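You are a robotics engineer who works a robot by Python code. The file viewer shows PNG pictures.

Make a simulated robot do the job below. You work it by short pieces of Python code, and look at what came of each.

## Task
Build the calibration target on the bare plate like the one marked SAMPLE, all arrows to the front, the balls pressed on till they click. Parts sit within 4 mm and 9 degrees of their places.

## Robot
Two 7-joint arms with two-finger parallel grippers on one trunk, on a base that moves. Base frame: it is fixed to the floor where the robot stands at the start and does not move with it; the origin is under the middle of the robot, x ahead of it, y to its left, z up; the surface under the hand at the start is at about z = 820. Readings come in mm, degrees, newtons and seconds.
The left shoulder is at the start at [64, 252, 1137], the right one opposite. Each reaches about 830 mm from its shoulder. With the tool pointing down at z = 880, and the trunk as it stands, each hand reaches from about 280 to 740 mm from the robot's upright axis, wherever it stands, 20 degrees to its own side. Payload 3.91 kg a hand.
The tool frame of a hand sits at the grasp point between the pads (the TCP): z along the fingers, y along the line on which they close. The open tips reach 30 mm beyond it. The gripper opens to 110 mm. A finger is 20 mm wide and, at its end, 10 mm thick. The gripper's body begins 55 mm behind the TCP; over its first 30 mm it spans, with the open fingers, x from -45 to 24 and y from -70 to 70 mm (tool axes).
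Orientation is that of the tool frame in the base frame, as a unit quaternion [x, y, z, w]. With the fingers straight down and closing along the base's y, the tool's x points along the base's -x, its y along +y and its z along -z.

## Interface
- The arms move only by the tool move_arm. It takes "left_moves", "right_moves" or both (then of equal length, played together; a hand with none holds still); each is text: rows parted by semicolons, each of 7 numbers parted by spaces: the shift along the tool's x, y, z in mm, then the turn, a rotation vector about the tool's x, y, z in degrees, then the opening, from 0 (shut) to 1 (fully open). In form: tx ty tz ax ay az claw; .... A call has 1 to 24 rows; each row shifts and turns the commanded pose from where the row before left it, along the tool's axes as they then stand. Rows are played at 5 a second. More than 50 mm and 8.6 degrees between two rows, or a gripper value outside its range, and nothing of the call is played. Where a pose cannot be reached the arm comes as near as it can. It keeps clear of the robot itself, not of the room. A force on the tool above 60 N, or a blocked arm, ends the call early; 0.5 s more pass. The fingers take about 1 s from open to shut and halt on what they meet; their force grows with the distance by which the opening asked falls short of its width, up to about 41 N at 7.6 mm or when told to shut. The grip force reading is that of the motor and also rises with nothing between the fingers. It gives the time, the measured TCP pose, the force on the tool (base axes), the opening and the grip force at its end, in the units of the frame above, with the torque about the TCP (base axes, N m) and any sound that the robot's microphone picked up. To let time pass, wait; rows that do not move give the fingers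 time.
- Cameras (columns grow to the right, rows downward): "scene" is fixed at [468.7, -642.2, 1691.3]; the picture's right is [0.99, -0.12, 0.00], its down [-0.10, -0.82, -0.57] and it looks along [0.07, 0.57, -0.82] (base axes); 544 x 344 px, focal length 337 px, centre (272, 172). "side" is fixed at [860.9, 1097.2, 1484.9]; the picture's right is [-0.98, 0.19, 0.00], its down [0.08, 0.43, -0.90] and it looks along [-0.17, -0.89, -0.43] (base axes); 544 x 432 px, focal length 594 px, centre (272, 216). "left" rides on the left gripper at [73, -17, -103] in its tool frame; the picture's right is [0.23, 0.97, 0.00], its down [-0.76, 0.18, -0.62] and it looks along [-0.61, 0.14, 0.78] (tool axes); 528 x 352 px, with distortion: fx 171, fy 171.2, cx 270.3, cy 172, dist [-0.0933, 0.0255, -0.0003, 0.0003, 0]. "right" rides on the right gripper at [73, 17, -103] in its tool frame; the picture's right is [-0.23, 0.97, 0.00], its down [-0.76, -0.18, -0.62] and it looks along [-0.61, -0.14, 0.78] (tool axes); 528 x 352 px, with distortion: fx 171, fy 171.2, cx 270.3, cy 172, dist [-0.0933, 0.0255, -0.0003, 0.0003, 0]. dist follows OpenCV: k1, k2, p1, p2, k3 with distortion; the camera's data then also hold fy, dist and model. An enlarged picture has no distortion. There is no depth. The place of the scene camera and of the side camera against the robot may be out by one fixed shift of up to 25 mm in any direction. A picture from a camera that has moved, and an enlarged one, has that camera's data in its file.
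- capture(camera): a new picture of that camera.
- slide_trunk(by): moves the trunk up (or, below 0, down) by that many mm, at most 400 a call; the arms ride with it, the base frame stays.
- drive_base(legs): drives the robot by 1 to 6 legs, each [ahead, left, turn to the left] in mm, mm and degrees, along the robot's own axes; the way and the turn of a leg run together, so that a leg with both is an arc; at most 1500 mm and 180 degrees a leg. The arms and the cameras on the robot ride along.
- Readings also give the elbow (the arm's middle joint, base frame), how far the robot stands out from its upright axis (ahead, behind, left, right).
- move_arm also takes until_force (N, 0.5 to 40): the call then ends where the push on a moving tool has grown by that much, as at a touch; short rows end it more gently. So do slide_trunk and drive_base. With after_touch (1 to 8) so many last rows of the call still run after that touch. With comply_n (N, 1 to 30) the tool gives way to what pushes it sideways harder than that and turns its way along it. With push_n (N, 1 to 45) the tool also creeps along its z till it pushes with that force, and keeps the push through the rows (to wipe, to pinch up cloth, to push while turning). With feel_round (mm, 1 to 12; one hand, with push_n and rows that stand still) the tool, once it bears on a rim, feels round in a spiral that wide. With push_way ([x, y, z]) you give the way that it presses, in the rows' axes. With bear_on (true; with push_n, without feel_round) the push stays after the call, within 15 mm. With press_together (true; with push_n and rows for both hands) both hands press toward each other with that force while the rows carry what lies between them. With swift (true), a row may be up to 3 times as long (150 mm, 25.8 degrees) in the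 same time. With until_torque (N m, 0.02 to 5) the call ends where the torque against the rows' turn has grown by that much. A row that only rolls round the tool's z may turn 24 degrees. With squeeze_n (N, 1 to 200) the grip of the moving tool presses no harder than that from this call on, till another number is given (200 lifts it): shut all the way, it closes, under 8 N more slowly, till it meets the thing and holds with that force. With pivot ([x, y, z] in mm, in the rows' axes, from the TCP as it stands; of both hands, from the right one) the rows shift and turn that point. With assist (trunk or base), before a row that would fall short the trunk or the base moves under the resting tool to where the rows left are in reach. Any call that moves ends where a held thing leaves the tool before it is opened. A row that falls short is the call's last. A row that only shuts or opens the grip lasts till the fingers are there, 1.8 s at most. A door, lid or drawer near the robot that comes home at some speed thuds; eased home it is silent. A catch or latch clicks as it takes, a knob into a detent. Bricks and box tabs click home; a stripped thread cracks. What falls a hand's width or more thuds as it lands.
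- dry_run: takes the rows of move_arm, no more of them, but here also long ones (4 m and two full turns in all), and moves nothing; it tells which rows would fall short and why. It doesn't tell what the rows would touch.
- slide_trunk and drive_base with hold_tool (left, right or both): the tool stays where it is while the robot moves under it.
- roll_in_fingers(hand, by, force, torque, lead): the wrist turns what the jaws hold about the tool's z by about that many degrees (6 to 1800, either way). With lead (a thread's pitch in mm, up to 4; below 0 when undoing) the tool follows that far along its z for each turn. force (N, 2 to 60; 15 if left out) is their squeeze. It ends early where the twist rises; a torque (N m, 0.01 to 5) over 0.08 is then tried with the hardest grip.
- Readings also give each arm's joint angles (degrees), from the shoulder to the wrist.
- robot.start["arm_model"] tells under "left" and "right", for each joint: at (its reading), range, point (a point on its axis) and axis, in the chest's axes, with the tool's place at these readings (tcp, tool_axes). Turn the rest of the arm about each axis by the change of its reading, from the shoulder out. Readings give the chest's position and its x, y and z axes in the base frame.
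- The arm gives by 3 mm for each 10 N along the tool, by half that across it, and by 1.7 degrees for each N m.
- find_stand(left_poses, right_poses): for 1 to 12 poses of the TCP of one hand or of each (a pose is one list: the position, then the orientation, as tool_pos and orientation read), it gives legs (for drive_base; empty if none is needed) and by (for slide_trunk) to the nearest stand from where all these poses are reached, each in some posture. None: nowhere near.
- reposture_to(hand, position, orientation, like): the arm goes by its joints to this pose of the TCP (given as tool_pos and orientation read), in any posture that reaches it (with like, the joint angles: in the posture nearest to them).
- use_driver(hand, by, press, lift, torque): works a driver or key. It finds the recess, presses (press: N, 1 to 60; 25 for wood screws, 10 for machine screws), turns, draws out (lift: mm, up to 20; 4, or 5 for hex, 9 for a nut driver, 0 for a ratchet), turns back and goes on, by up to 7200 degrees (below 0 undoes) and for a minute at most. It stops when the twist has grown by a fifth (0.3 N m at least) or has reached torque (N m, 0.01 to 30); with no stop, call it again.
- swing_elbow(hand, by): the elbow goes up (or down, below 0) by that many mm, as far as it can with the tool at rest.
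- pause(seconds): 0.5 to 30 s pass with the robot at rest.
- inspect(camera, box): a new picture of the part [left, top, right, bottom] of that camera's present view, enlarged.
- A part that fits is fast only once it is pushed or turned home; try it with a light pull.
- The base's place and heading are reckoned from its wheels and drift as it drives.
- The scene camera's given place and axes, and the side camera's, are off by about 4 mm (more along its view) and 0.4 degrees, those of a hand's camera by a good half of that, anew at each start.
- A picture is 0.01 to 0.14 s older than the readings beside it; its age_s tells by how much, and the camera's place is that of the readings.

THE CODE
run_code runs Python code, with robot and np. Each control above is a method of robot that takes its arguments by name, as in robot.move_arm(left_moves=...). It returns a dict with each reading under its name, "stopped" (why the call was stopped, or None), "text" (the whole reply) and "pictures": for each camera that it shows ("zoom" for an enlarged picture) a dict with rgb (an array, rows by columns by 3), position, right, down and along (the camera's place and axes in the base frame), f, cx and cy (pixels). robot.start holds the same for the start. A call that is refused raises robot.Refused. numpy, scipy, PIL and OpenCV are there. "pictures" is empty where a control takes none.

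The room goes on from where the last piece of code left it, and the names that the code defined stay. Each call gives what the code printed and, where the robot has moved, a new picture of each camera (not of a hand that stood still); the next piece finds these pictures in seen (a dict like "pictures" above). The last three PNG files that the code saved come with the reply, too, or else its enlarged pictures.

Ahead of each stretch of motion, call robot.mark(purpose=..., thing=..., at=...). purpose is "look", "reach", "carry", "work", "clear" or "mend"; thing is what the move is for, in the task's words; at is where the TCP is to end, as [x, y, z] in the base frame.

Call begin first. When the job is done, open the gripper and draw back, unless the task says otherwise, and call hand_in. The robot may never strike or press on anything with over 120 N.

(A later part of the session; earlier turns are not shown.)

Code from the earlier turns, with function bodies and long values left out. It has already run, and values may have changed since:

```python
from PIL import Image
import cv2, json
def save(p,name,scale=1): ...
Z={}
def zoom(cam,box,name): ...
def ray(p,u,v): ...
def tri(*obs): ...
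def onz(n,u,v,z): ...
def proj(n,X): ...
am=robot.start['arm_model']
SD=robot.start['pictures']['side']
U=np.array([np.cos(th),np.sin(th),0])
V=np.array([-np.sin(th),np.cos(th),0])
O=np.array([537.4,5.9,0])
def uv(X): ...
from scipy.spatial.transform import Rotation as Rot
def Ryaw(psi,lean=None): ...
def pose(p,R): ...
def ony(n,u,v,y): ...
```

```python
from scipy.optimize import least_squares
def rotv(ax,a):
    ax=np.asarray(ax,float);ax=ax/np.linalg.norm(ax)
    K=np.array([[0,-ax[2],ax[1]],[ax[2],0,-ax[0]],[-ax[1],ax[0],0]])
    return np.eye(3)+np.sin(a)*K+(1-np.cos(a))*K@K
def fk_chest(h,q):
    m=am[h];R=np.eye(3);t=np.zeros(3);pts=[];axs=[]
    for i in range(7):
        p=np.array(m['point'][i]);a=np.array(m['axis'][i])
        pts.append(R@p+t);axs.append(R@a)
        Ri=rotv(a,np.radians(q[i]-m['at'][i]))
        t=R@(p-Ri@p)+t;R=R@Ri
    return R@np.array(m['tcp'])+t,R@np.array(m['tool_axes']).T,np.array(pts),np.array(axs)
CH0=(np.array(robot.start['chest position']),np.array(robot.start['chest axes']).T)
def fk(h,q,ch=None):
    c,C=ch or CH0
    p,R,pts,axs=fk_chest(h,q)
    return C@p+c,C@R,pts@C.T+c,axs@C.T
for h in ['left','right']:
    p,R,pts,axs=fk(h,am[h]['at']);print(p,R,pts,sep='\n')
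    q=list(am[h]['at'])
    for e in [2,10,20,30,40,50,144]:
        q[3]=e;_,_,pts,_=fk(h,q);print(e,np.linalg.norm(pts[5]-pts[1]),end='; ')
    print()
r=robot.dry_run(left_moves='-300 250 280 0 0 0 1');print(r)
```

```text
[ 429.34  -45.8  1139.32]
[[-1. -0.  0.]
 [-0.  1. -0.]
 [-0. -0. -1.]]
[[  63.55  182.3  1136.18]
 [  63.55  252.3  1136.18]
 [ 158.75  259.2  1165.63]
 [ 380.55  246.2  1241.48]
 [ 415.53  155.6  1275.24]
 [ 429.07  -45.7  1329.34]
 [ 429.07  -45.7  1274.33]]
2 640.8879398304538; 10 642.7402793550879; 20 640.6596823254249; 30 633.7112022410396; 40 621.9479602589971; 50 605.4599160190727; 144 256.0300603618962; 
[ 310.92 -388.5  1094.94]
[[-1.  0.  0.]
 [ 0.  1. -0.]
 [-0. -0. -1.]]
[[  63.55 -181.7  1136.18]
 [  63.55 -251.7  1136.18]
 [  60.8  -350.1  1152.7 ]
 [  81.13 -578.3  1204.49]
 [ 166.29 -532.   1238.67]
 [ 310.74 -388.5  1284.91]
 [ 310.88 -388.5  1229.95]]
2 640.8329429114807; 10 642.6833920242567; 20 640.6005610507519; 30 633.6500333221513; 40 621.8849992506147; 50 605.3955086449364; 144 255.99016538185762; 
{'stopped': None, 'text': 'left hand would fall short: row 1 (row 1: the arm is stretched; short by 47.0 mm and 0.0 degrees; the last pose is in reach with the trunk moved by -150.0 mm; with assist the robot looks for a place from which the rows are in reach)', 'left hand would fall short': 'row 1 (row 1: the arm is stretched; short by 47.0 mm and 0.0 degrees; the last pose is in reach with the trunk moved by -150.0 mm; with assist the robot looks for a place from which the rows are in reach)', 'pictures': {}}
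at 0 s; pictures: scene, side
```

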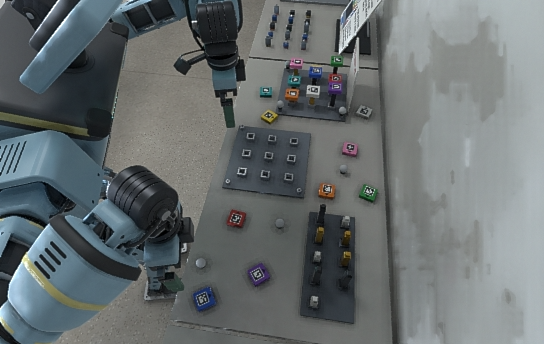

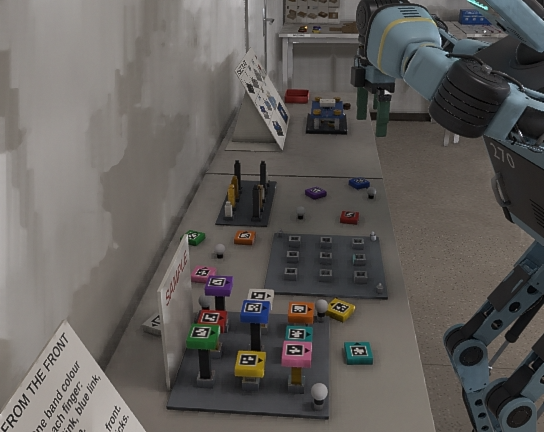

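```python
ST=dict(robot.start)
def cur(h,st=None):
    st=st or ST
    return np.array(st[h+'_tool_pos'],float),Rot.from_quat(st[h+'_orientation']).as_matrix()
def rows_from(p0,R0,way):
    out=[]
    for p,R,g in way:
        d=R0.T@(np.asarray(p,float)-p0);w=np.degrees(Rot.from_matrix(R0.T@R).as_rotvec())
        out.append('%.2f %.2f %.2f %.3f %.3f %.3f %.4f'%(*d,*w,g));p0=np.asarray(p,float);R0=R
    return '; '.join(out)
def dry(h,way):
    p0,R0=cur(h)
    r=robot.dry_run(**{h+'_moves':rows_from(p0,R0,way)})
    return r['text']
import time
t=time.time()
for psi in [0,90]:
  for y in [-200,-100,0,100]:
    for x in [330,290,250]:
        tx=dry('right',[([400,-300,1000],Ryaw(psi/2),.5),([400,y,960],Ryaw(psi),.5),([x,y,960],Ryaw(psi),.5),([x,y,880],Ryaw(psi),.5)])
        print(psi,x,y,tx[:200])
print(time.time()-t)
```

```text
0 330 -200 every row is in reach
0 290 -200 right hand would fall short: row 3, 4 (row 3: joint 4 at its end (1 is at the shoulder); short by 24.0 mm and 0.0 degrees; the last pose is in reach with the trunk moved by 50.0 mm; with assist the ro
0 250 -200 right hand would fall short: row 3, 4 (row 3: joint 4 at its end (1 is at the shoulder); short by 64.0 mm and 0.0 degrees; the last pose is in reach with the trunk moved by 100.0 mm; with assist the r
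0 330 -100 right hand would fall short: row 2, 3, 4 (row 2: the arm would meet the other arm; short by 55.0 mm and 0.0 degrees; another posture of the arm reaches the last pose; with assist the robot looks for a
0 290 -100 right hand would fall short: row 2, 3, 4 (row 2: the arm would meet the other arm; short by 55.0 mm and 0.0 degrees; another posture of the arm reaches the last pose; with assist the robot looks for a
0 250 -100 right hand would fall short: row 2, 3, 4 (row 2: the arm would meet the other arm; short by 55.0 mm and 0.0 degrees; the last pose is in reach with the trunk moved by 50.0 mm; with assist the robot lo
0 330 0 right hand would fall short: row 2, 3, 4 (row 2: the arm would meet the other arm; short by 154.0 mm and 0.0 degrees; another posture of the arm reaches the last pose; with assist the robot looks for 
0 290 0 right hand would fall short: row 2, 3, 4 (row 2: the arm would meet the other arm; short by 154.0 mm and 0.0 degrees; another posture of the arm reaches the last pose; with assist the robot looks for 
0 250 0 right hand would fall short: row 2, 3, 4 (row 2: the arm would meet the other arm; short by 154.0 mm and 0.0 degrees; another posture of the arm reaches the last pose; with assist the robot looks for 
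0 330 100 right hand would fall short: row 2, 3, 4 (row 2: the arm would meet the other arm; short by 254.0 mm and 0.0 degrees; another posture of the arm reaches the last pose; with assist the robot looks for 
0 290 100 right hand would fall short: row 2, 3, 4 (row 2: the arm would meet the other arm; short by 254.0 mm and 0.0 degrees; another posture of the arm reaches the last pose; with assist the robot looks for 
0 250 100 right hand would fall short: row 2, 3, 4 (row 2: the arm would meet the other arm; short by 254.0 mm and 0.0 degrees; another posture of the arm reaches the last pose; with assist the robot looks for 
90 330 -200 every row is in reach
90 290 -200 right hand would fall short: row 3, 4 (row 3: joint 4 at its end (1 is at the shoulder); short by 24.0 mm and 0.0 degrees; the last pose is in reach with the trunk moved by 50.0 mm; with assist the ro
90 250 -200 right hand would fall short: row 3, 4 (row 3: joint 4 at its end (1 is at the shoulder); short by 64.0 mm and 0.0 degrees; the last pose is in reach with the trunk moved by 100.0 mm; with assist the r
90 330 -100 right hand would fall short: row 2, 3, 4 (row 2: the arm would meet the other arm; short by 54.0 mm and 12.0 degrees; another posture of the arm reaches the last pose; with assist the robot looks for 
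90 290 -100 right hand would fall short: row 2, 3, 4 (row 2: the arm would meet the other arm; short by 54.0 mm and 12.0 degrees; another posture of the arm reaches the last pose; with assist the robot looks for 
90 250 -100 right hand would fall short: row 2, 3, 4 (row 2: the arm would meet the other arm; short by 54.0 mm and 12.0 degrees; the last pose is in reach with the trunk moved by 50.0 mm; with assist the robot l
90 330 0 right hand would fall short: row 2, 3, 4 (row 2: the arm would meet the other arm; short by 155.0 mm and 23.0 degrees; another posture of the arm reaches the last pose; with assist the robot looks for
90 290 0 right hand would fall short: row 2, 3, 4 (row 2: the arm would meet the other arm; short by 155.0 mm and 23.0 degrees; another posture of the arm reaches the last pose; with assist the robot looks for
90 250 0 right hand would fall short: row 2, 3, 4 (row 2: the arm would meet the other arm; short by 155.0 mm and 23.0 degrees; another posture of the arm reaches the last pose; with assist the robot looks for
90 330 100 right hand would fall short: row 2, 3, 4 (row 2: the arm would meet the other arm; short by 255.0 mm and 29.0 degrees; another posture of the arm reaches the last pose; with assist the robot looks for
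90 290 100 right hand would fall short: row 2, 3, 4 (row 2: the arm would meet the other arm; short by 255.0 mm and 29.0 degrees; another posture of the arm reaches the last pose; with assist the robot looks for
90 250 100 right hand would fall short: row 2, 3, 4 (row 2: the arm would meet the other arm; short by 255.0 mm and 29.0 degrees; another posture of the arm reaches the last pose; with assist the robot looks for
7.325221538543701
at 0 s; pictures: scene, side
```

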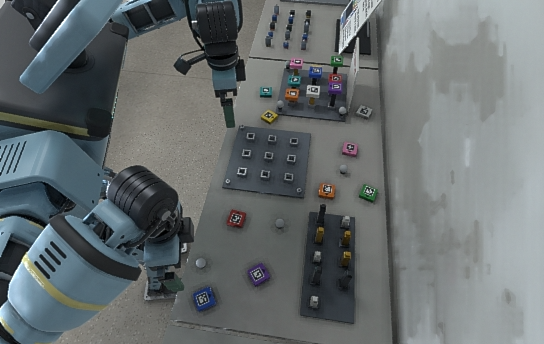

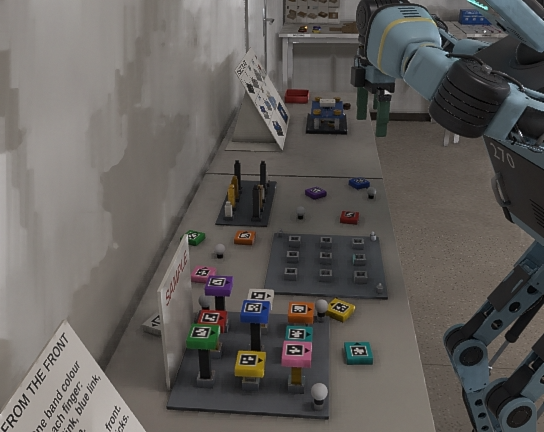

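```python
def dry2(wl,wr):
    pl,Rl=cur('left');pr,Rr=cur('right')
    n=max(len(wl),len(wr));wl=wl+[wl[-1]]*(n-len(wl));wr=wr+[wr[-1]]*(n-len(wr))
    return robot.dry_run(left_moves=rows_from(pl,Rl,wl),right_moves=rows_from(pr,Rr,wr))['text']
parkL=[([400,330,1050],Ryaw(0),.5)];parkR=[([400,-330,1050],Ryaw(0),.5)]
for psi in [0,-45,-90]:
  for x,y,z in [(263,45,940),(280,45,940),(300,45,940)]:
    print('L',psi,x,y,dry2([([400,100,1000],Ryaw(psi/2),.5),([400,y,z+20],Ryaw(psi),.5),([x,y,z+20],Ryaw(psi),.5),([x,y,z-25],Ryaw(psi),.5)],parkR)[:170])
for psi in [0,45,90]:
  for x,y,z in [(303,85,900),(303,-139,900),(339,45,940),(339,-27,920)]:
    print('R',psi,x,y,dry2(parkL,[([400,-330,1000],Ryaw(0),.5),([400,-200,1000],Ryaw(psi/2),.5),([400,y,z+20],Ryaw(psi),.5),([x,y,z+20],Ryaw(psi),.5),([x,y,z-25],Ryaw(psi),.5)])[:170])
```

```text
L 0 263 45 every row is in reach
L 0 280 45 every row is in reach
L 0 300 45 every row is in reach
L -45 263 45 every row is in reach
L -45 280 45 every row is in reach
L -45 300 45 every row is in reach
L -90 263 45 left hand would fall short: row 2 (row 2: joint 7 at its end (1 is at the shoulder); short by 8.0 mm and 6.0 degrees; another posture of the arm reaches the last pose; wi
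L -90 280 45 left hand would fall short: row 2 (row 2: joint 7 at its end (1 is at the shoulder); short by 8.0 mm and 6.0 degrees; another posture of the arm reaches the last pose; wi
L -90 300 45 left hand would fall short: row 2 (row 2: joint 7 at its end (1 is at the shoulder); short by 8.0 mm and 6.0 degrees; another posture of the arm reaches the last pose; wi
R 0 303 85 right hand would fall short: row 3, 4, 5 (row 3: joint 2 at its end (1 is at the shoulder); short by 197.0 mm and 0.0 degrees; another posture of the arm reaches the last
R 0 303 -139 every row is in reach
R 0 339 45 right hand would fall short: row 3, 4, 5 (row 3: joint 2 at its end (1 is at the shoulder); short by 152.0 mm and 1.0 degrees; another posture of the arm reaches the last
R 0 339 -27 right hand would fall short: row 3, 4, 5 (row 3: joint 2 at its end (1 is at the shoulder); short by 82.0 mm and 0.0 degrees; another posture of the arm reaches the last 
R 45 303 85 right hand would fall short: row 3, 4, 5 (row 3: joint 2 at its end (1 is at the shoulder); short by 197.0 mm and 15.0 degrees; another posture of the arm reaches the las
R 45 303 -139 every row is in reach
R 45 339 45 right hand would fall short: row 3, 4, 5 (row 3: joint 2 at its end (1 is at the shoulder); short by 152.0 mm and 14.0 degrees; another posture of the arm reaches the las
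R 45 339 -27 right hand would fall short: row 3, 4, 5 (row 3: joint 2 at its end (1 is at the shoulder); short by 82.0 mm and 10.0 degrees; another posture of the arm reaches the last
R 90 303 85 right hand would fall short: row 3, 4, 5 (row 3: joint 2 at its end (1 is at the shoulder); short by 198.0 mm and 30.0 degrees; another posture of the arm reaches the las
R 90 303 -139 every row is in reach
R 90 339 45 right hand would fall short: row 3, 4, 5 (row 3: joint 2 at its end (1 is at the shoulder); short by 153.0 mm and 27.0 degrees; another posture of the arm reaches the las
R 90 339 -27 right hand would fall short: row 3, 4, 5 (row 3: joint 2 at its end (1 is at the shoulder); short by 82.0 mm and 20.0 degrees; another posture of the arm reaches the last
at 0 s; pictures: scene, side
```

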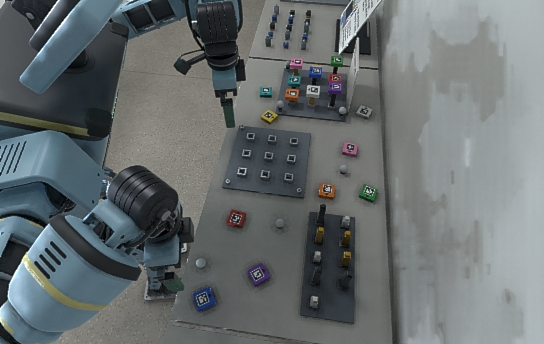

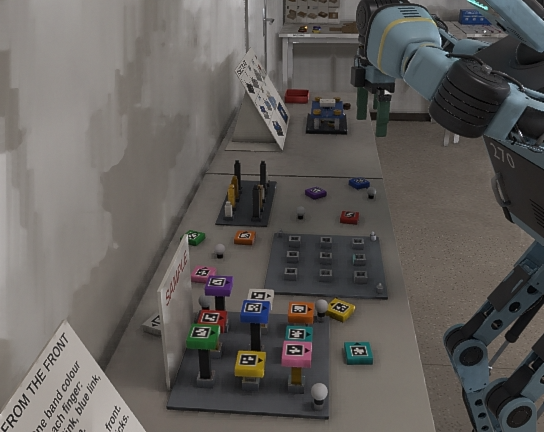

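```python
zoom('side',[425,215,544,375],'trunk3')
zoom('side',[465,120,544,260],'trunk4')
for y in [40,60,80]:
    print(y,[ony('trunk',*q,y) for q in [(443,327),(530,225),(512,405)]])
for y in [-40,-60,-80]:
    print(y,[ony('trunk',*q,y) for q in [(405,305),(445,280),(528,170)]])
zoom('left',[300,0,528,160],'l2')
```

```text
trunk3 (432, 544, 3) {'position': array([ 860.9, 1097.2, 1484.9]), 'right': array([-0.98,  0.19,  0.  ]), 'down': array([ 0.08,  0.43, -0.9 ]), 'along': array([-0.17, -0.89, -0.43]), 'f': 1602.3, 'cx': -190.4, 'cy': 2.7, 'age_s': 0.099}
trunk4 (432, 544, 3) {'position': array([ 860.9, 1097.2, 1484.9]), 'right': array([-0.98,  0.19,  0.  ]), 'down': array([ 0.08,  0.43, -0.9 ]), 'along': array([-0.17, -0.89, -0.43]), 'f': 1831.2, 'cx': -295.3, 'cy': 296.2, 'age_s': 0.099}
40 [array([161.25,  40.  , 537.83]), array([ 32.45,  40.  , 736.05]), array([-16.47,  40.  , 322.34])]
60 [array([174.49,  60.  , 555.75]), array([ 48.12,  60.  , 750.22]), array([  0.13,  60.  , 344.33])]
80 [array([187.73,  80.  , 573.66]), array([ 63.79,  80.  , 764.39]), array([ 16.72,  80.  , 366.33])]
-40 [array([194.92, -40.  , 530.6 ]), array([121.78, -40.  , 577.4 ]), array([ -1.66, -40.  , 796.59])]
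-60 [array([183.21, -60.  , 513.81]), array([108.78, -60.  , 561.44]), array([-16.83, -60.  , 784.48])]
-80 [array([171.5 , -80.  , 497.03]), array([ 95.78, -80.  , 545.48]), array([-32.  , -80.  , 772.38])]
l2 (354, 528, 3) {'position': array([ 355.5,  -64.9, 1242.4]), 'right': array([-0.23,  0.97, -0.  ]), 'down': array([0.76, 0.18, 0.62]), 'along': array([ 0.61,  0.14, -0.78]), 'f': 345.6, 'cx': -45.6, 'cy': 378.4, 'age_s': 0.096}
at 0 s; pictures: trunk3.png, trunk4.png, l2.png
```

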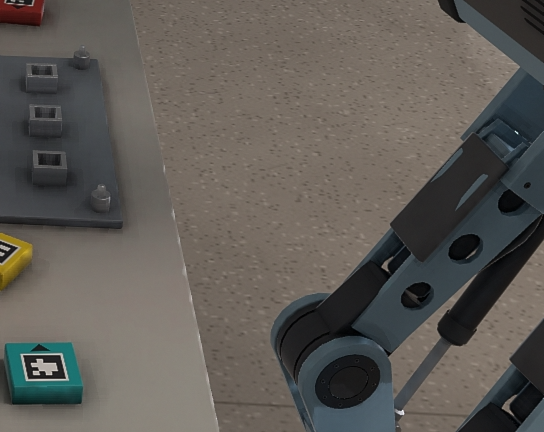

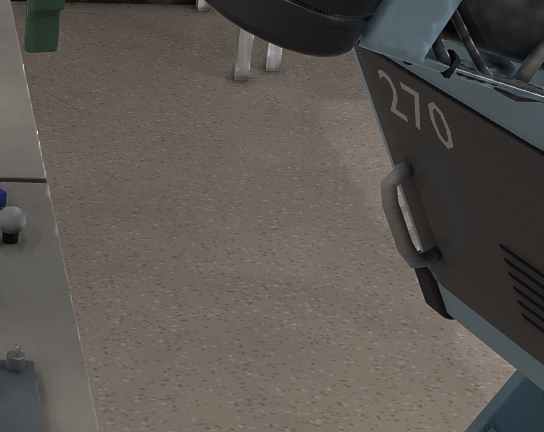

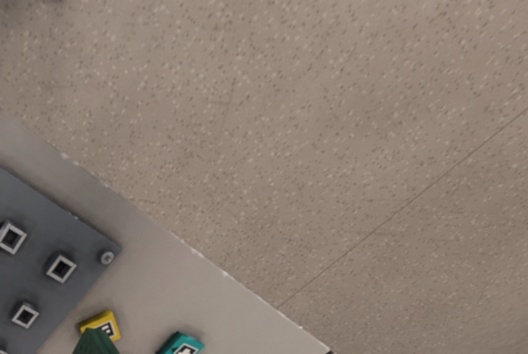

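```python
def ortho(n,c,half=40,sc=5,ex=U,ey=V):
    # picture right = ex, picture up = ey, centred at c
    p=Z[n] if isinstance(n,str) else n
    N=int(2*half*sc);g=(np.arange(N)+.5)/sc-half
    A,B=np.meshgrid(g,-g)
    P=np.asarray(c,float)+A[...,None]*np.asarray(ex)+B[...,None]*np.asarray(ey)
    q=proj(p,P.reshape(-1,3)).reshape(N,N,2)-0.5
    return cv2.remap(np.asarray(p['rgb']).astype(np.uint8),q[...,0].astype(np.float32),q[...,1].astype(np.float32),cv2.INTER_CUBIC)
def grid(im,half,sc,step=10,gain=1.0):
    im=np.clip(im.astype(float)*gain,0,255).astype(np.uint8).copy();N=im.shape[0]
    for t in np.arange(-int(half/step)*step,half+.01,step):
        x=int(round((t+half)*sc-.5))
        for y in np.arange(-int(half/step)*step,half+.01,step):
            yy=int(round((y+half)*sc-.5))
            cv2.drawMarker(im,(x,yy),(255,0,0) if (t==0 and y==0) else (0,255,255),cv2.MARKER_CROSS,7 if (t==0 and y==0) else 3,1)
    return im
def sheet(ims,name,cols=3):
    h=max(i.shape[0] for i in ims);w=max(i.shape[1] for i in ims);rows=(len(ims)+cols-1)//cols
    o=np.zeros((rows*(h+4),cols*(w+4),3),np.uint8)
    for k,i in enumerate(ims): o[(k//cols)*(h+4):(k//cols)*(h+4)+i.shape[0],(k%cols)*(w+4):(k%cols)*(w+4)+i.shape[1]]=i
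    Image.fromarray(o).save(name)
ZZ=np.array([0,0,1.])
ims=[grid(ortho('c5',onz('c5',129,139,836),30,6),30,6,gain=1.5),
 grid(ortho('c2',onz('c2',278,152,844.4),30,6),30,6,gain=1.5),
 grid(ortho('c3',onz('c3',343,104,871),30,6),30,6,gain=1.3)]
def face(n,px,X,half=30,sc=6):
    o,d=ray(Z[n],*px);t=((np.asarray(X)-o)@V)/(d@V);return grid(ortho(n,o+t*d,half,sc,-U,ZZ),half,sc,gain=1.8)
ims+=[face('s7',(356,337),np.array([418.4,-198.5,830])+22*V),face('s6',(253,294),np.array([556.7,74.9,840])+13*V),face('s5',(156,330),np.array([720,-252.4,860])+8*V),
 face('s7',(66,277),[538.8,-231,840]),face('s6',(481,335),[463.6,142.6,840]),face('s4',(403,370),[664.2,431,850])]
sheet(ims,'m.png')
print(cv2.__version__,hasattr(cv2,'aruco'))
```

```text
4.12.0 True
at 0 s; pictures: m.png
```

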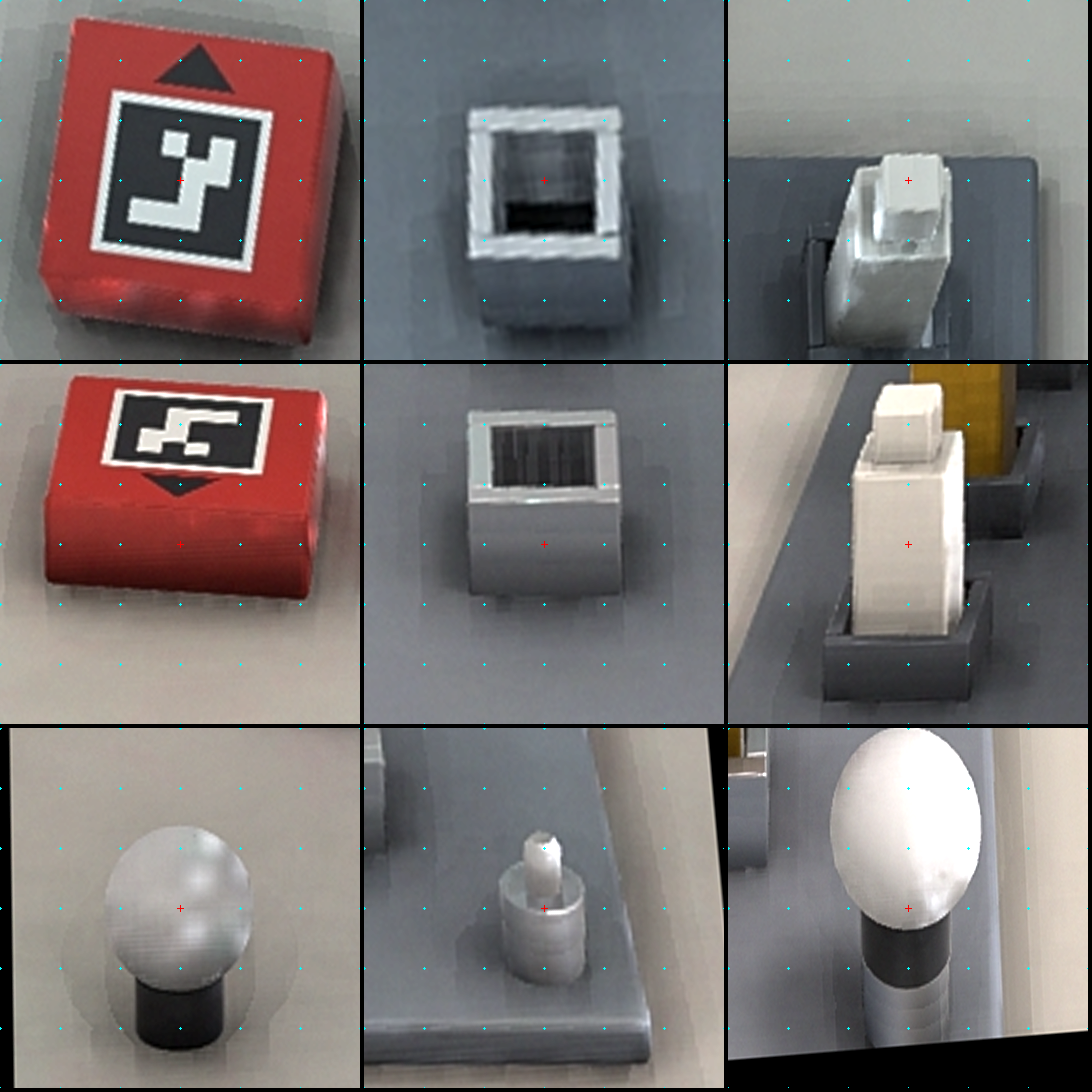

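```python
from scipy.ndimage import map_coordinates,gaussian_filter
def gray(p):
    if '_g' not in p: p['_g']=np.asarray(p['rgb']).astype(float).mean(2)
    return p['_g']
def samp(img,q): return map_coordinates(img,[q[...,1]-.5,q[...,0]-.5],order=1,mode='nearest')
def edgepts(p,a,b,w,pol=0,n=14,t0=.12,t1=.88,img=None,sig=1.0):
    # a,b pixel ends; looks for the edge within w px; pol=+1: brighter toward the normal (dy,-dx)
    img=gray(p) if img is None else img
    a=np.asarray(a,float);b=np.asarray(b,float);d=b-a;L=np.linalg.norm(d);d/=L;nr=np.array([d[1],-d[0]])
    s=np.arange(-w-3,w+3.01,.25);out=[]
    from scipy.ndimage import gaussian_filter1d
    for t in np.linspace(t0,t1,n):
        c=a+t*L*d
        if not(2<c[0]<img.shape[1]-2 and 2<c[1]<img.shape[0]-2): continue
        pr=np.mean([samp(img,c+k*d+s[:,None]*nr) for k in (-1,0,1)],0)
        g=gaussian_filter1d(pr,sig*4,order=1,mode='nearest')*4
        g=np.abs(g) if pol==0 else g*pol
        g2=np.where(np.abs(s)<=w,g,-1e9);i=int(np.argmax(g2))
        den=g[i-1]-2*g[i]+g[i+1];o=0.5*(g[i-1]-g[i+1])/den if den<0 else 0
        out.append([*(c+(s[i]+np.clip(o,-1,1)*.25)*nr),g[i]])
    return np.array(out)
def fitline(P):
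    P=P[:,:2];k=np.ones(len(P),bool)
    for it in range(3):
        m=P[k].mean(0);v=np.linalg.svd(P[k]-m)[2];r=(P-m)@v[1];k=np.abs(r)<max(.4,2.5*np.median(np.abs(r)))
    return np.array([*v[1],-v[1]@m])
def isect(l1,l2): x=np.cross(l1,l2);return x[:2]/x[2]
prm=cv2.aruco.DetectorParameters()
DET=cv2.aruco.ArucoDetector(cv2.aruco.getPredefinedDictionary(cv2.aruco.DICT_4X4_250),prm)
def marker(n,c,half=34,sc=4):
    # returns id and the four refined pixel corners (ArUco order) of the marker nearest to c
    p=Z[n] if isinstance(n,str) else n
    im=ortho(p,c,half,sc);g=cv2.normalize(cv2.cvtColor(im,cv2.COLOR_RGB2GRAY),None,0,255,cv2.NORM_MINMAX)
    cs,ids,rej=DET.detectMarkers(g)
    if ids is None: return None,None
    k=int(np.argmin([np.linalg.norm(x[0].mean(0)-half*sc) for x in cs]));q=(cs[k][0]+.5)/sc-half
    Q=proj(p,np.asarray(c)+q[:,:1]*U-q[:,1:]*V)
    for it in range(3):
        w=max(1.5,np.linalg.norm(Q[0]-Q[2])/32*(1.3 if it==0 else .8))
        ls=[fitline(edgepts(p,Q[i],Q[(i+1)%4],w,+1)) for i in range(4)]
        Q=np.array([isect(ls[i-1],ls[i]) for i in range(4)])
    return int(ids[k][0]),Q
T0={'blue':('c4',126,258,836.3),'purple':('c4',417,129,836.4),'red':('c5',129,139,836),'orange':('c6',155,261,835.7),'green':('c6',371,272,835.7),'pink':('c6',274,47,834.5),'yellow':('c7',203,222,834.5),'teal':('c7',187,72,833.4),'white':('c8',266,160,833.5),
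 'S_orange':('c7',351,92,878.9),'S_white':('c7',479,72,902.7),'S_purple':('c1',382,160,926.8),'S_blue':('c1',280,80,926.3),'S_red':('c1',381,119,902),'S_teal':('c1',172,127,877.6),'S_pink':('c1',184,35,901),'S_green':('c1',388,24,925.7)}
for k,(n,a,b,z) in T0.items():
    i,Q=marker(n,onz(n,a,b,z))
    if i is None: print(k,'none');continue
    P=np.array([uv(onz(n,*q,z)) for q in Q]);e=(P[0]+P[1]-P[2]-P[3])/2;f=(P[1]+P[2]-P[0]-P[3])/2
    print(k,i,P.mean(0),'up',round(np.degrees(np.arctan2(e[1],e[0])),1),round(np.degrees(np.arctan2(f[1],f[0]))+90,1),np.linalg.norm(e).round(2),np.linalg.norm(f).round(2))
print(marker('s3',tri(('s3',425,215),('c1',278,70))[0]*[1,1,0]+[0,0,877])[0], marker('s3',onz('s3',425,215,877))[0])
```

```text
blue none
purple none
red none
orange none
green none
pink none
yellow none
teal 130 [-55.72 310.07 833.4 ] up 95.8 95.6 22.84 23.5
white none
S_orange none
S_white none
S_purple none
S_blue none
S_red none
S_teal none
S_pink none
S_green none
None None
at 0 s; pictures: none, as the robot has not moved
```

```python
MS=22.8
def marker(n,c,half=34,sc=4,ex=None,ey=None):
    # four pixel corners, clockwise, edge 0-1 on the arrow's side; and the 4x4 code
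    p=Z[n] if isinstance(n,str) else n
    ex=U if ex is None else ex;ey=V if ey is None else ey
    im=ortho(p,c,half,sc,ex,ey);g=cv2.normalize(im.astype(np.float32).min(2),None,0,255,cv2.NORM_MINMAX).astype(np.uint8)
    best=None
    for thr in (60,80,100,125,150,175):
        cs,_=cv2.findContours((g<thr).astype(np.uint8),cv2.RETR_LIST,cv2.CHAIN_APPROX_NONE)
        for ct in cs:
            a=cv2.contourArea(ct)/sc/sc
            if not 380<a<640: continue
            ap=cv2.approxPolyDP(ct,2.0*sc,True)
            if len(ap)!=4 or not cv2.isContourConvex(ap): continue
            q=(ap[:,0]+.5)/sc-half;s=abs(a-MS*MS)/100+np.linalg.norm(q.mean(0))/10
            if best is None or s<best[0]: best=(s,q)
    if best is None: return None,None
    q=best[1];m=q.mean(0);q=q[np.argsort(np.arctan2(q[:,1]-m[1],q[:,0]-m[0]))]
    Q=proj(p,np.asarray(c)+q[:,:1]*ex-q[:,1:]*ey)
    for it in range(3):
        w=max(1.5,np.linalg.norm(Q[0]-Q[2])/32*(1.3 if it==0 else .8))
        ls=[fitline(edgepts(p,Q[i],Q[(i+1)%4],w,+1)) for i in range(4)]
        Q=np.array([isect(ls[i-1],ls[i]) for i in range(4)])
    sq=np.array([[-1,-1],[1,-1],[1,1],[-1,1]],np.float32)*MS/2;mx=np.asarray(p['rgb']).astype(float).max(2);sc_=[]
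    for r in range(4):
        H=cv2.getPerspectiveTransform(sq,np.roll(Q,-r,0).astype(np.float32))
        pts=cv2.perspectiveTransform(np.array([[[0,-17.5],[1.5,-17],[-1.5,-17],[10,-16],[-10,-16],[9,-15.5]]],np.float32),H)[0]
        v=samp(mx,pts);sc_.append(v[:3].mean()/(v[3:].mean()+1))
    Q=np.roll(Q,-int(np.argmin(sc_)),0)
    H=cv2.getPerspectiveTransform(sq,Q.astype(np.float32));gg=(np.arange(4)-1.5)*MS/6
    v=samp(gray(p),cv2.perspectiveTransform(np.array([[[x,y] for y in gg for x in gg]],np.float32),H)[0])
    code=''.join('1' if x>(v.max()+v.min())/2 else '0' for x in v)
    return code,Q
TAG={}
for k,(n,a,b,z) in T0.items():
    i,Q=marker(n,onz(n,a,b,z))
    if i is None: print(k,'none');continue
    P=np.array([uv(onz(n,*q,z)) for q in Q]);e=(P[0]+P[1]-P[2]-P[3])/2;f=(P[1]+P[2]-P[0]-P[3])/2
    an=np.degrees(np.angle(e[0]+1j*e[1]+1j*(f[0]+1j*f[1])))
    TAG[k]=(P.mean(0),an,i)
    print(k,i,P.mean(0),'arrow',round(an,1),np.linalg.norm(e).round(2),np.linalg.norm(f).round(2))
print(marker('s3',onz('s3',425,215,877))[0])
```

```text
blue 1011010010111111 [ -91.83 -455.67  836.3 ] arrow 33.3 23.74 23.65
purple 1011100111011110 [  30.91 -376.58  836.4 ] arrow 38.4 23.7 23.62
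red 0101001100101110 [ -55.96 -229.24  836.  ] arrow 82.1 23.59 23.63
orange 1110110111101101 [193.82 -92.87 835.7 ] arrow -93.5 23.35 23.56
green 0111101111010100 [317.57 -82.42 835.7 ] arrow -109.6 23.27 23.54
pink 0010011010110010 [260.26  79.51 834.5 ] arrow -97.6 23.21 23.54
yellow 0100110000010101 [-26.63 183.   834.5 ] arrow -30.7 23.39 23.32
teal 0100111101111010 [-55.72 310.07 833.4 ] arrow -84.3 22.84 23.5
white 0111011100011100 [305.62 251.47 833.5 ] arrow 68.6 23.4 23.61
S_orange 1110110111101101 [ 49.59 257.38 878.9 ] arrow -180.0 23.54 22.9
S_white 0111011100011100 [121.59 257.85 902.7 ] arrow -179.9 23.61 23.31
S_purple 1011100111011110 [193.75 258.05 926.8 ] arrow 180.0 23.48 22.76
S_blue 1011010010111111 [121.68 330.08 926.3 ] arrow 180.0 23.42 22.61
S_red 0101001100101110 [193.85 330.36 902.  ] arrow -179.8 23.42 22.61
S_teal 0100111101111010 [ 49.62 330.44 877.6 ] arrow -180.0 23.39 22.66
S_pink 0010011010110010 [ 49.57 402.96 901.  ] arrow -180.0 23.48 22.75
S_green 0111101111010100 [193.79 402.47 925.7 ] arrow 179.9 23.37 22.49
0100110000010101
at 0 s; pictures: none, as the robot has not moved
```

```python
def quiet_zoom(cam,box):
    return robot.inspect(camera=cam,box=[int(round(x)) for x in box])['pictures']['zoom']
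def look(cam,X,size=70,full=None):
    # enlarged picture about the base point X, about size mm high
    full=full or FULL[cam]
    q=proj(full,X);dist=np.linalg.norm(np.asarray(X)-full['position'])
    Hh,Ww=full['rgb'].shape[:2]
    h=max(size*full['f']/dist,Hh/6);w=h*Ww/Hh
    l=np.clip(q[0]-w/2,0,max(0,Ww-w));t=np.clip(q[1]-h/2,0,max(0,Hh-h))
    return quiet_zoom(cam,[l,t,min(Ww,l+w),min(Hh,t+h)])
FULL=dict(robot.start['pictures'])
def B(w): w=np.asarray(w,float);return O+w[0]*U+w[1]*V+w[2]*ZZ
for cam,names in [('right',['blue','purple','red']),('left',['red','purple','orange','teal'])]:
    for k in names:
        X=B(TAG[k][0]);p=look(cam,X,100);i,Q=marker(p,X,half=50)
        if i is None: print(cam,k,'none');continue
        Z['st_'+cam+k]=p
        P=np.array([uv(onz(p,*q,X[2])) for q in Q]);print(cam,k,i==TAG[k][2],P.mean(0)-TAG[k][0],np.linalg.norm(P-np.roll(P,1,0),axis=1))
for k in ['red','purple']:
    X=B(TAG[k][0]);obs=[]
    for cam in ['left','right']:
        p=Z['st_'+cam+k];i,Q=marker(p,X,half=50);obs.append((p,*isect(np.cross([*Q[0],1],[*Q[2],1]),np.cross([*Q[1],1],[*Q[3],1]))))
    x,e=tri(*obs);print(k,uv(x)-TAG[k][0],e)
p=look('left',B([0,0,844]),300);Z['st_lplate']=p
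sheet([grid(ortho(p,B([0,0,844.4]),130,4),130,4,step=72,gain=1.3)],'m.png',1)
```

```text
right blue True [-11.86  -3.29   0.  ] [23.56 23.58 23.57 23.58]
right purple True [-12.49  -3.87   0.  ] [23.46 23.52 23.46 23.51]
right red True [-11.69  -3.66   0.  ] [23.59 23.59 23.56 23.57]
left red True [-12.86  -3.05   0.  ] [23.32 23.25 23.32 23.27]
left purple True [-14.01  -1.51   0.  ] [23.38 23.22 23.38 23.22]
left orange True [-15.56  -4.44   0.  ] [23.2  22.91 23.22 22.89]
left teal True [-12.08  -5.04   0.  ] [22.97 23.28 23.01 23.26]
red [-12.11  -3.33  -0.6 ] [0.6011430546928854, 0.6011430546929175]
purple [-12.11  -3.4   -2.35] [0.8382423023665496, 0.8382423023664771]
at 0 s; pictures: m.png
```

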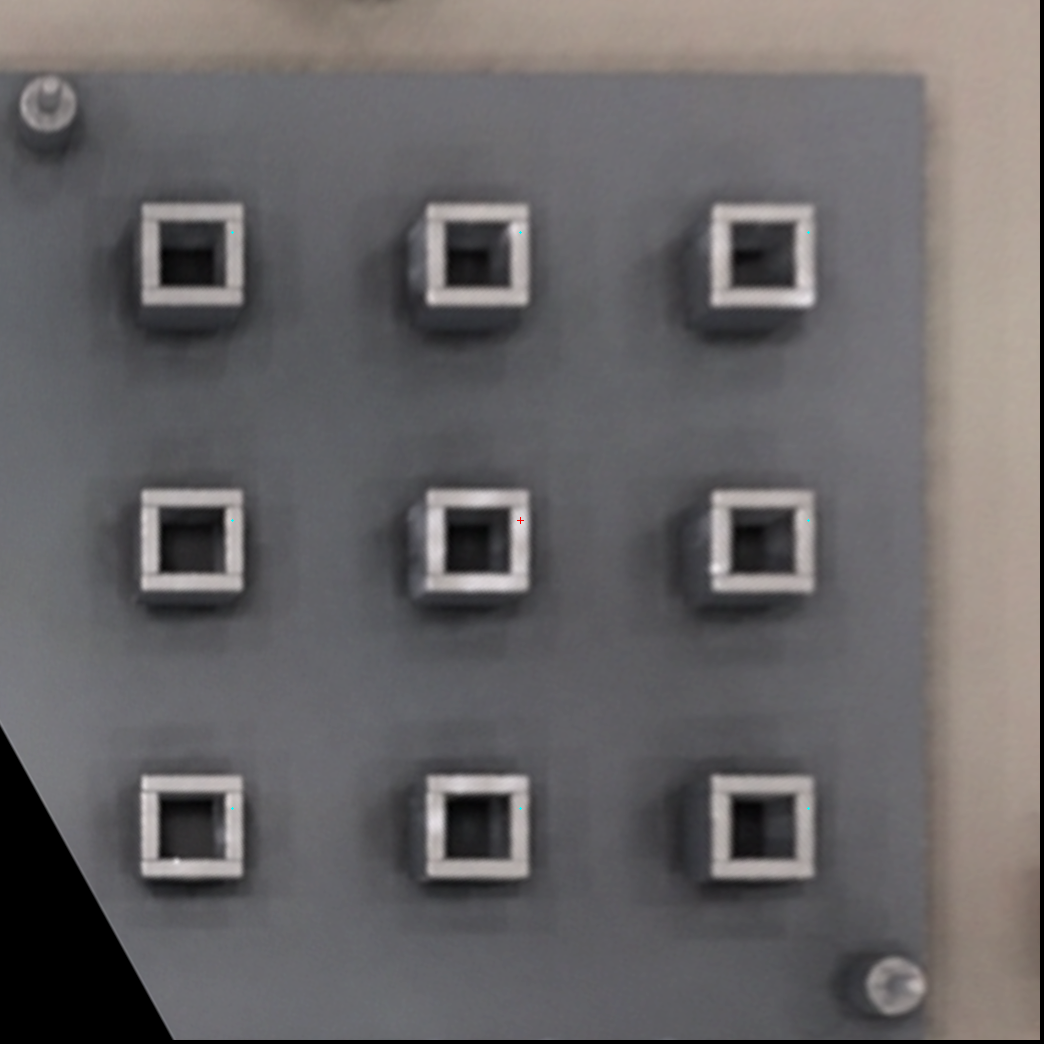

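```python
def draw(im,p,segs,col=(255,255,0),k=1):
    for a,b in segs:
        q=proj(p,np.array([a,b]))*k
        cv2.line(im,tuple(np.round((q[0]-.5)*16).astype(int)),tuple(np.round((q[1]-.5)*16).astype(int)),col,1,cv2.LINE_AA,4)
    return im
def gimg(p,gain=1.6,k=1):
    im=np.clip(np.asarray(p['rgb']).astype(float)*gain,0,255).astype(np.uint8)
    return cv2.resize(im,None,fx=k,fy=k,interpolation=cv2.INTER_CUBIC) if k!=1 else im.copy()
ims=[]
for h in ['left','right']:
    p0,R0=cur(h);gp=ST[h+'_finger_gap']/2
    print(h,R0.T@(FULL[h]['position']-p0),[R0.T@FULL[h][k] for k in ('right','down','along')])
    for s in (-1,1):
        p=look(h,p0+R0@[0,s*gp,12],62);Z['fing_%s%d'%(h,s)]=p
        T=lambda x,y,z:p0+R0@np.array([x,y,z])
        segs=[(T(10,s*gp,30),T(-10,s*gp,30)),(T(10,s*gp,30),T(10,s*gp,-20)),(T(-10,s*gp,30),T(-10,s*gp,-20)),(T(10,s*gp,30),T(10,s*(gp+10),30))]
        ims.append(draw(gimg(p,2),p,segs))
sheet(ims,'m.png',2)
```

```text
left [  73.64  -18.25 -103.5 ] [array([0.23, 0.97, 0.  ]), array([-0.76,  0.18, -0.62]), array([-0.61,  0.14,  0.78])]
right [  72.82   16.25 -104.35] [array([-0.23,  0.97,  0.  ]), array([-0.76, -0.18, -0.62]), array([-0.61, -0.14,  0.78])]
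at 0 s; pictures: m.png
```

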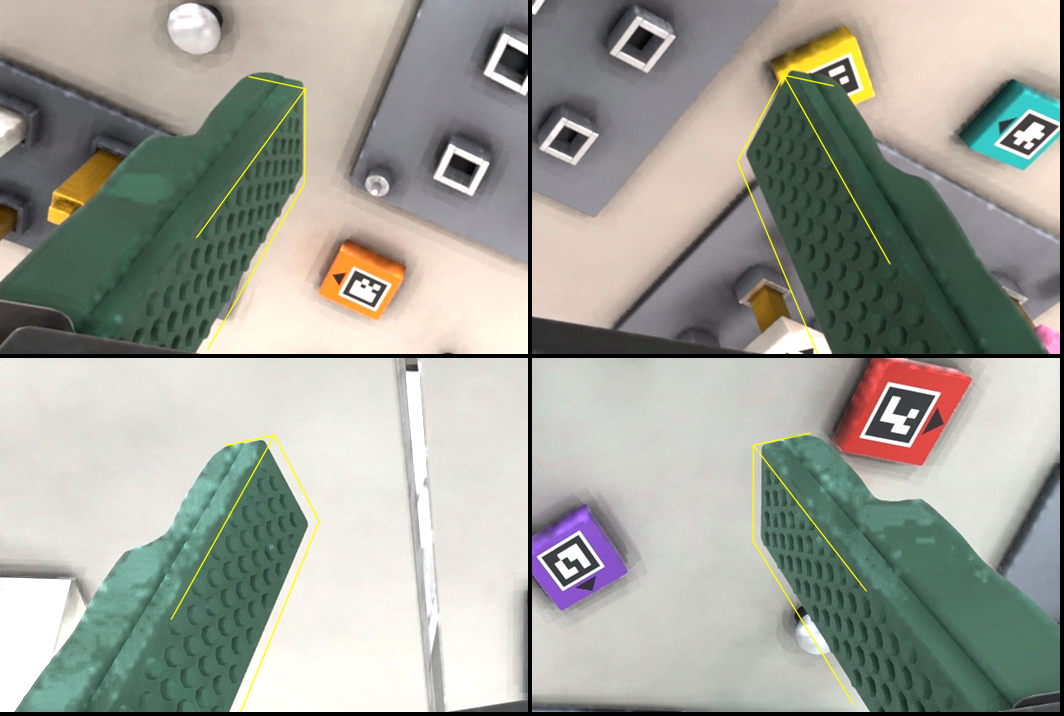

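```python
O=O-11.5*U-4.5*V
def upd(r):
    global ST
    for k,v in r.items():
        if k not in('pictures','text','stopped'): ST[k]=v
    for k,v in r.get('pictures',{}).items(): FULL[k]=v
    return r
def drive_to(u0,v0,hd=-15.6,**kw):
    x,y,a=ST['robot x, y, heading'];t=B([u0,v0,0]);d=t[:2]-[x,y];dth=np.radians(hd-a)
    m=np.radians(a)+dth/2;k=np.sinc(dth/2/np.pi)
    leg=[(np.cos(m)*d[0]+np.sin(m)*d[1])/k,(-np.sin(m)*d[0]+np.cos(m)*d[1])/k,np.degrees(dth)]
    print('leg',leg,'to',t)
    r=upd(robot.drive_base(legs=[[round(float(q),1) for q in leg]],**kw));print(r['text']);return r
BALL={1:uv(np.array([320.3,-317.4,840])-11.5*U-4.5*V),2:uv(np.array([538.8,-231.1,840])-11.5*U-4.5*V),3:uv(np.array([761.8,-72.5,840])-11.5*U-4.5*V)}
print(BALL)
robot.mark(purpose='reach',thing='ball',at=B(BALL[1]+[0,0,20]).tolist())
r=drive_to(-411,27)
```

```text
{1: array([-122.16, -369.77,  840.  ]), 2: array([  65.08, -227.89,  840.  ]), 3: array([237.22, -15.17, 840.  ])}
leg [np.float64(114.20200920152378), np.float64(158.09866703220334), np.float64(-15.5)] to [136.51 141.19   0.  ]
clock: 2.1
left_tool_pos: [533.4, -21.4, 1141.0]
left_orientation: [0.136, 0.991, 0.0, 0.0]
left_contact_force: [-0.7, 0.0, 0.7]
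left_moment: [0.02, -0.01, 0.01]
left_finger_gap: 109.7
left_finger_force: 0.1
left_joint angles: [134.0, 4.0, -76.8, 85.9, -73.4, 105.0, -93.8]
left_elbow: [565.9, 275.5, 1242.3]
right_tool_pos: [325.4, -319.5, 1096.4]
right_orientation: [0.138, 0.99, 0.0, 0.001]
right_contact_force: [0.1, -0.3, -0.3]
right_moment: [-0.02, -0.03, -0.01]
right_finger_gap: 110.0
right_finger_force: 0.1
right_joint angles: [36.4, 99.7, 16.8, 131.3, 115.1, -102.8, 44.8]
right_elbow: [54.7, -439.2, 1204.8]
trunk travel left (down, up): [-400.0, 114.0]
robot x, y, heading: [132.4, 139.2, -15.5]
stands out: [479.0, 291.0, 316.0, 654.0]
chest position: [174.9, 125.7, 1145.9]
chest axes: [[0.8595, -0.2418, -0.4502], [0.2712, 0.9625, 0.0006], [0.4332, -0.1226, 0.8929]]
at 2 s; pictures: scene, right, left, side
```

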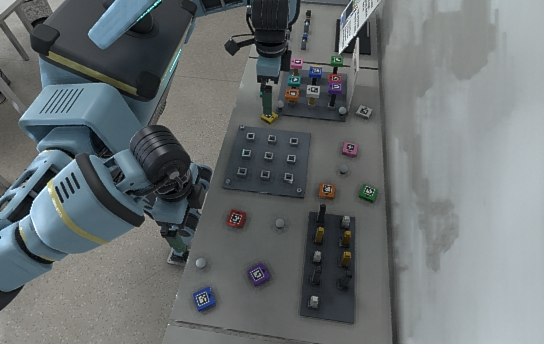

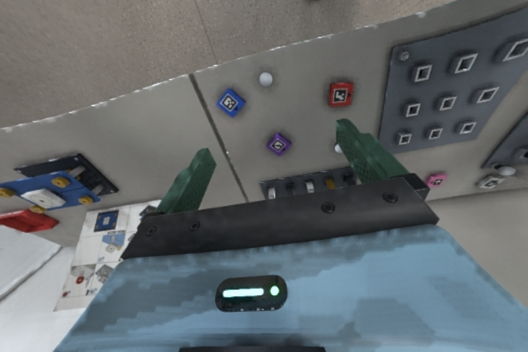

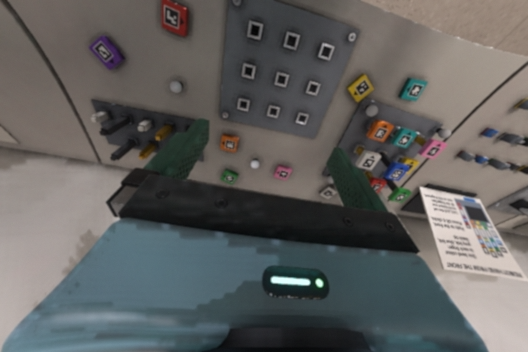

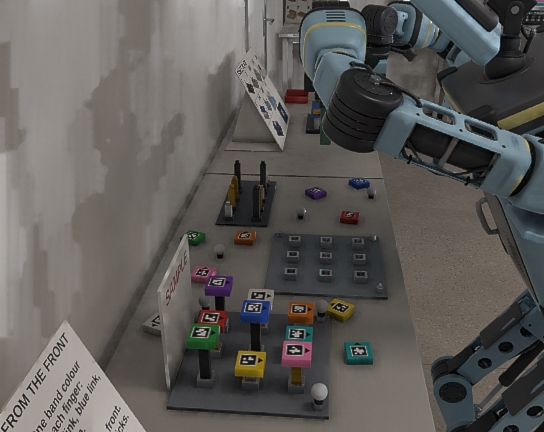

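```python
ZS=842.0  # socket top in the plate's frame (table at 820)
SOCK={(i,j):np.array([72.*i,72.*j,ZS]) for i in(-1,0,1) for j in(-1,0,1)}
def ringfind(p,X,search=9,sc=4):
    half=18+search;im=ortho(p,X,half,sc,U,V).astype(np.float32).mean(2)
    g=(np.arange(36*sc)+.5)/sc-18;m=np.maximum(*np.abs(np.meshgrid(g,g)))
    t=((m<12.7)&(m>8.7)).astype(np.float32)
    r=cv2.matchTemplate(im,t,cv2.TM_CCOEFF_NORMED);_,mx,_,loc=cv2.minMaxLoc(r)
    return X+(loc[0]/sc-search)*U-(loc[1]/sc-search)*V,mx
def sqsegs(hw):
    c=np.array([[-1,-1,0],[1,-1,0],[1,1,0],[-1,1,0]])*hw
    return [(c[i],c[(i+1)%4]) for i in range(4)]
def segpts(p,A,Bq,inside,pol,wmm=1.2,n=10,**kw):
    # edge points for 3D segment A-Bq; pol=+1 if the side of the point 'inside' is the brighter one
    a,b,c=proj(p,np.array([A,Bq,inside]));d=(b-a)/np.linalg.norm(b-a);nr=np.array([d[1],-d[0]])
    sg=np.sign((c-a)@nr);u=np.asarray(inside)-(np.asarray(A)+Bq)/2;u=u/np.linalg.norm(u);m=(np.asarray(A)+Bq)/2
    w=max(1.2,abs((proj(p,m+u*wmm)-proj(p,m))@nr))
    return edgepts(p,a,b,w,pol*sg,n=n,**kw)
def ringobs(p,X):
    obs=[]
    for kind,hw,pol in (('o',12.7,1),('i',8.7,-1)):
        for k,(a,b) in enumerate(sqsegs(hw)):
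            P=segpts(p,X+a[0]*U+a[1]*V,X+b[0]*U+b[1]*V,X,pol)
            for q in P: obs.append((kind,k,q[0],q[1],q[2]))
    return obs
NRM=np.array([[0,-1],[1,0],[0,1],[-1,0]])
def ringfit(p,X,search=9):
    X1,sc=ringfind(p,X,search)
    for it in range(2):
        obs=ringobs(p,X1)
        if len(obs)<20: return X1,0,None,None
        P=np.array([onz(p,o[2],o[3],X[2])-X1 for o in obs]);P=np.stack([P@U,P@V],1)
        N=NRM[[o[1] for o in obs]];io=np.array([o[0]=='i' for o in obs])
        def f(x):
            c,s=np.cos(x[2]),np.sin(x[2]);Q=(P-x[:2])@np.array([[c,-s],[s,c]])
            return (Q*N).sum(1)-np.where(io,x[4],x[3])
        r=least_squares(f,[0,0,0,12.7,8.7],loss='soft_l1',f_scale=.1)
        X1=X1+r.x[0]*U+r.x[1]*V
    return X1,sc,r.x[2:],np.median(np.abs(r.fun))
def qc(Q): return isect(np.cross([*Q[0],1],[*Q[2],1]),np.cross([*Q[1],1],[*Q[3],1]))
def ndir(p,u,v):
    return np.array([(u-p['cx'])/p['f'],(v-p['cy'])/p.get('fy',p['f'])])
VIEWS=[]
def survey(h,socks=(),tags=(),pr=True):
    v=dict(h=h,tool=cur(h),cam={k:np.array(FULL[h][k],float) for k in('position','right','down','along')},obs=[],stand=STAND)
    for s in socks:
        X=B(SOCK[s]);p=look(h,X,60);X1,sc,x,e=ringfit(p,X)
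        if pr: print(h,s,uv(X1)-SOCK[s],round(sc,2),x,e)
        if sc>.55 and e<.2: v['obs'].append((('s',s),ndir(p,*proj(p,X1))))
    for k in tags:
        X=B(TAG[k][0]);p=look(h,X,70);i,Q=marker(p,X,half=36)
        if i!=TAG[k][2]: print(h,k,'none');continue
        if pr: print(h,k,uv(onz(p,*qc(Q),X[2]))-TAG[k][0])
        for n_,q in enumerate(Q): v['obs'].append((('t',k,n_),ndir(p,*q)))
    VIEWS.append(v);return v
STAND='A'
for k in TAG:
    if not k.startswith('S_'): TAG[k][0][2]=834.
survey('left',SOCK,['red','purple','orange','pink','green','yellow','teal'])
survey('right',SOCK,['red','purple','blue','pink'])
```

```text
left (-1, -1) [-9.  9.  0.] 0 None None
left (-1, 0) [-9.  9.  0.] 0 None None
left (-1, 1) [-9.  9.  0.] 0 None None
left (0, -1) [-9.  9.  0.] 0 None None
left (0, 0) [-9.  9.  0.] 0 None None
left (0, 1) [-9.  9.  0.] 0 None None
left (1, -1) [ 2.   -1.75  0.  ] 0 None None
left (1, 0) [-9.  9.  0.] 0 None None
left (1, 1) [-9.  9.  0.] 0 None None
left red none
left purple [-3.31 -0.28  0.  ]
left orange [-2.2  -2.83  0.  ]
left pink [-1.16 -4.2   0.  ]
left green [-2.79 -3.87  0.  ]
left yellow none
left teal none
right (-1, -1) [ 9.44 -8.64  0.  ] 0.02 [-0.01 11.91  7.75] 0.4367480590780435
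right (-1, 0) [-9.  9.  0.] 0 None None
right (-1, 1) [-9.  9.  0.] 0 None None
right (0, -1) [3.51 0.35 0.  ] 0.4 [-0.01 12.7   8.77] 0.030017566035913212
right (0, 0) [-9.  9.  0.] 0 None None
right (0, 1) [-9.  9.  0.] 0 None None
right (1, -1) [ 4.31 -0.31  0.  ] 0.84 [-0.01 12.68  8.76] 0.039737833473875384
right (1, 0) [5.04 0.7  0.  ] 0.25 [-0.01 12.74  8.74] 0.03845453639804752
right (1, 1) [-9.  9.  0.] 0 None None
right red [-1.56 -0.86  0.  ]
right purple [-2.49 -2.58  0.  ]
right blue [-3.51 -1.92  0.  ]
right pink [ 3.62 -0.96  0.  ]
at 2 s; pictures: 132_zoom.png, 133_zoom.png, 134_zoom.png
```

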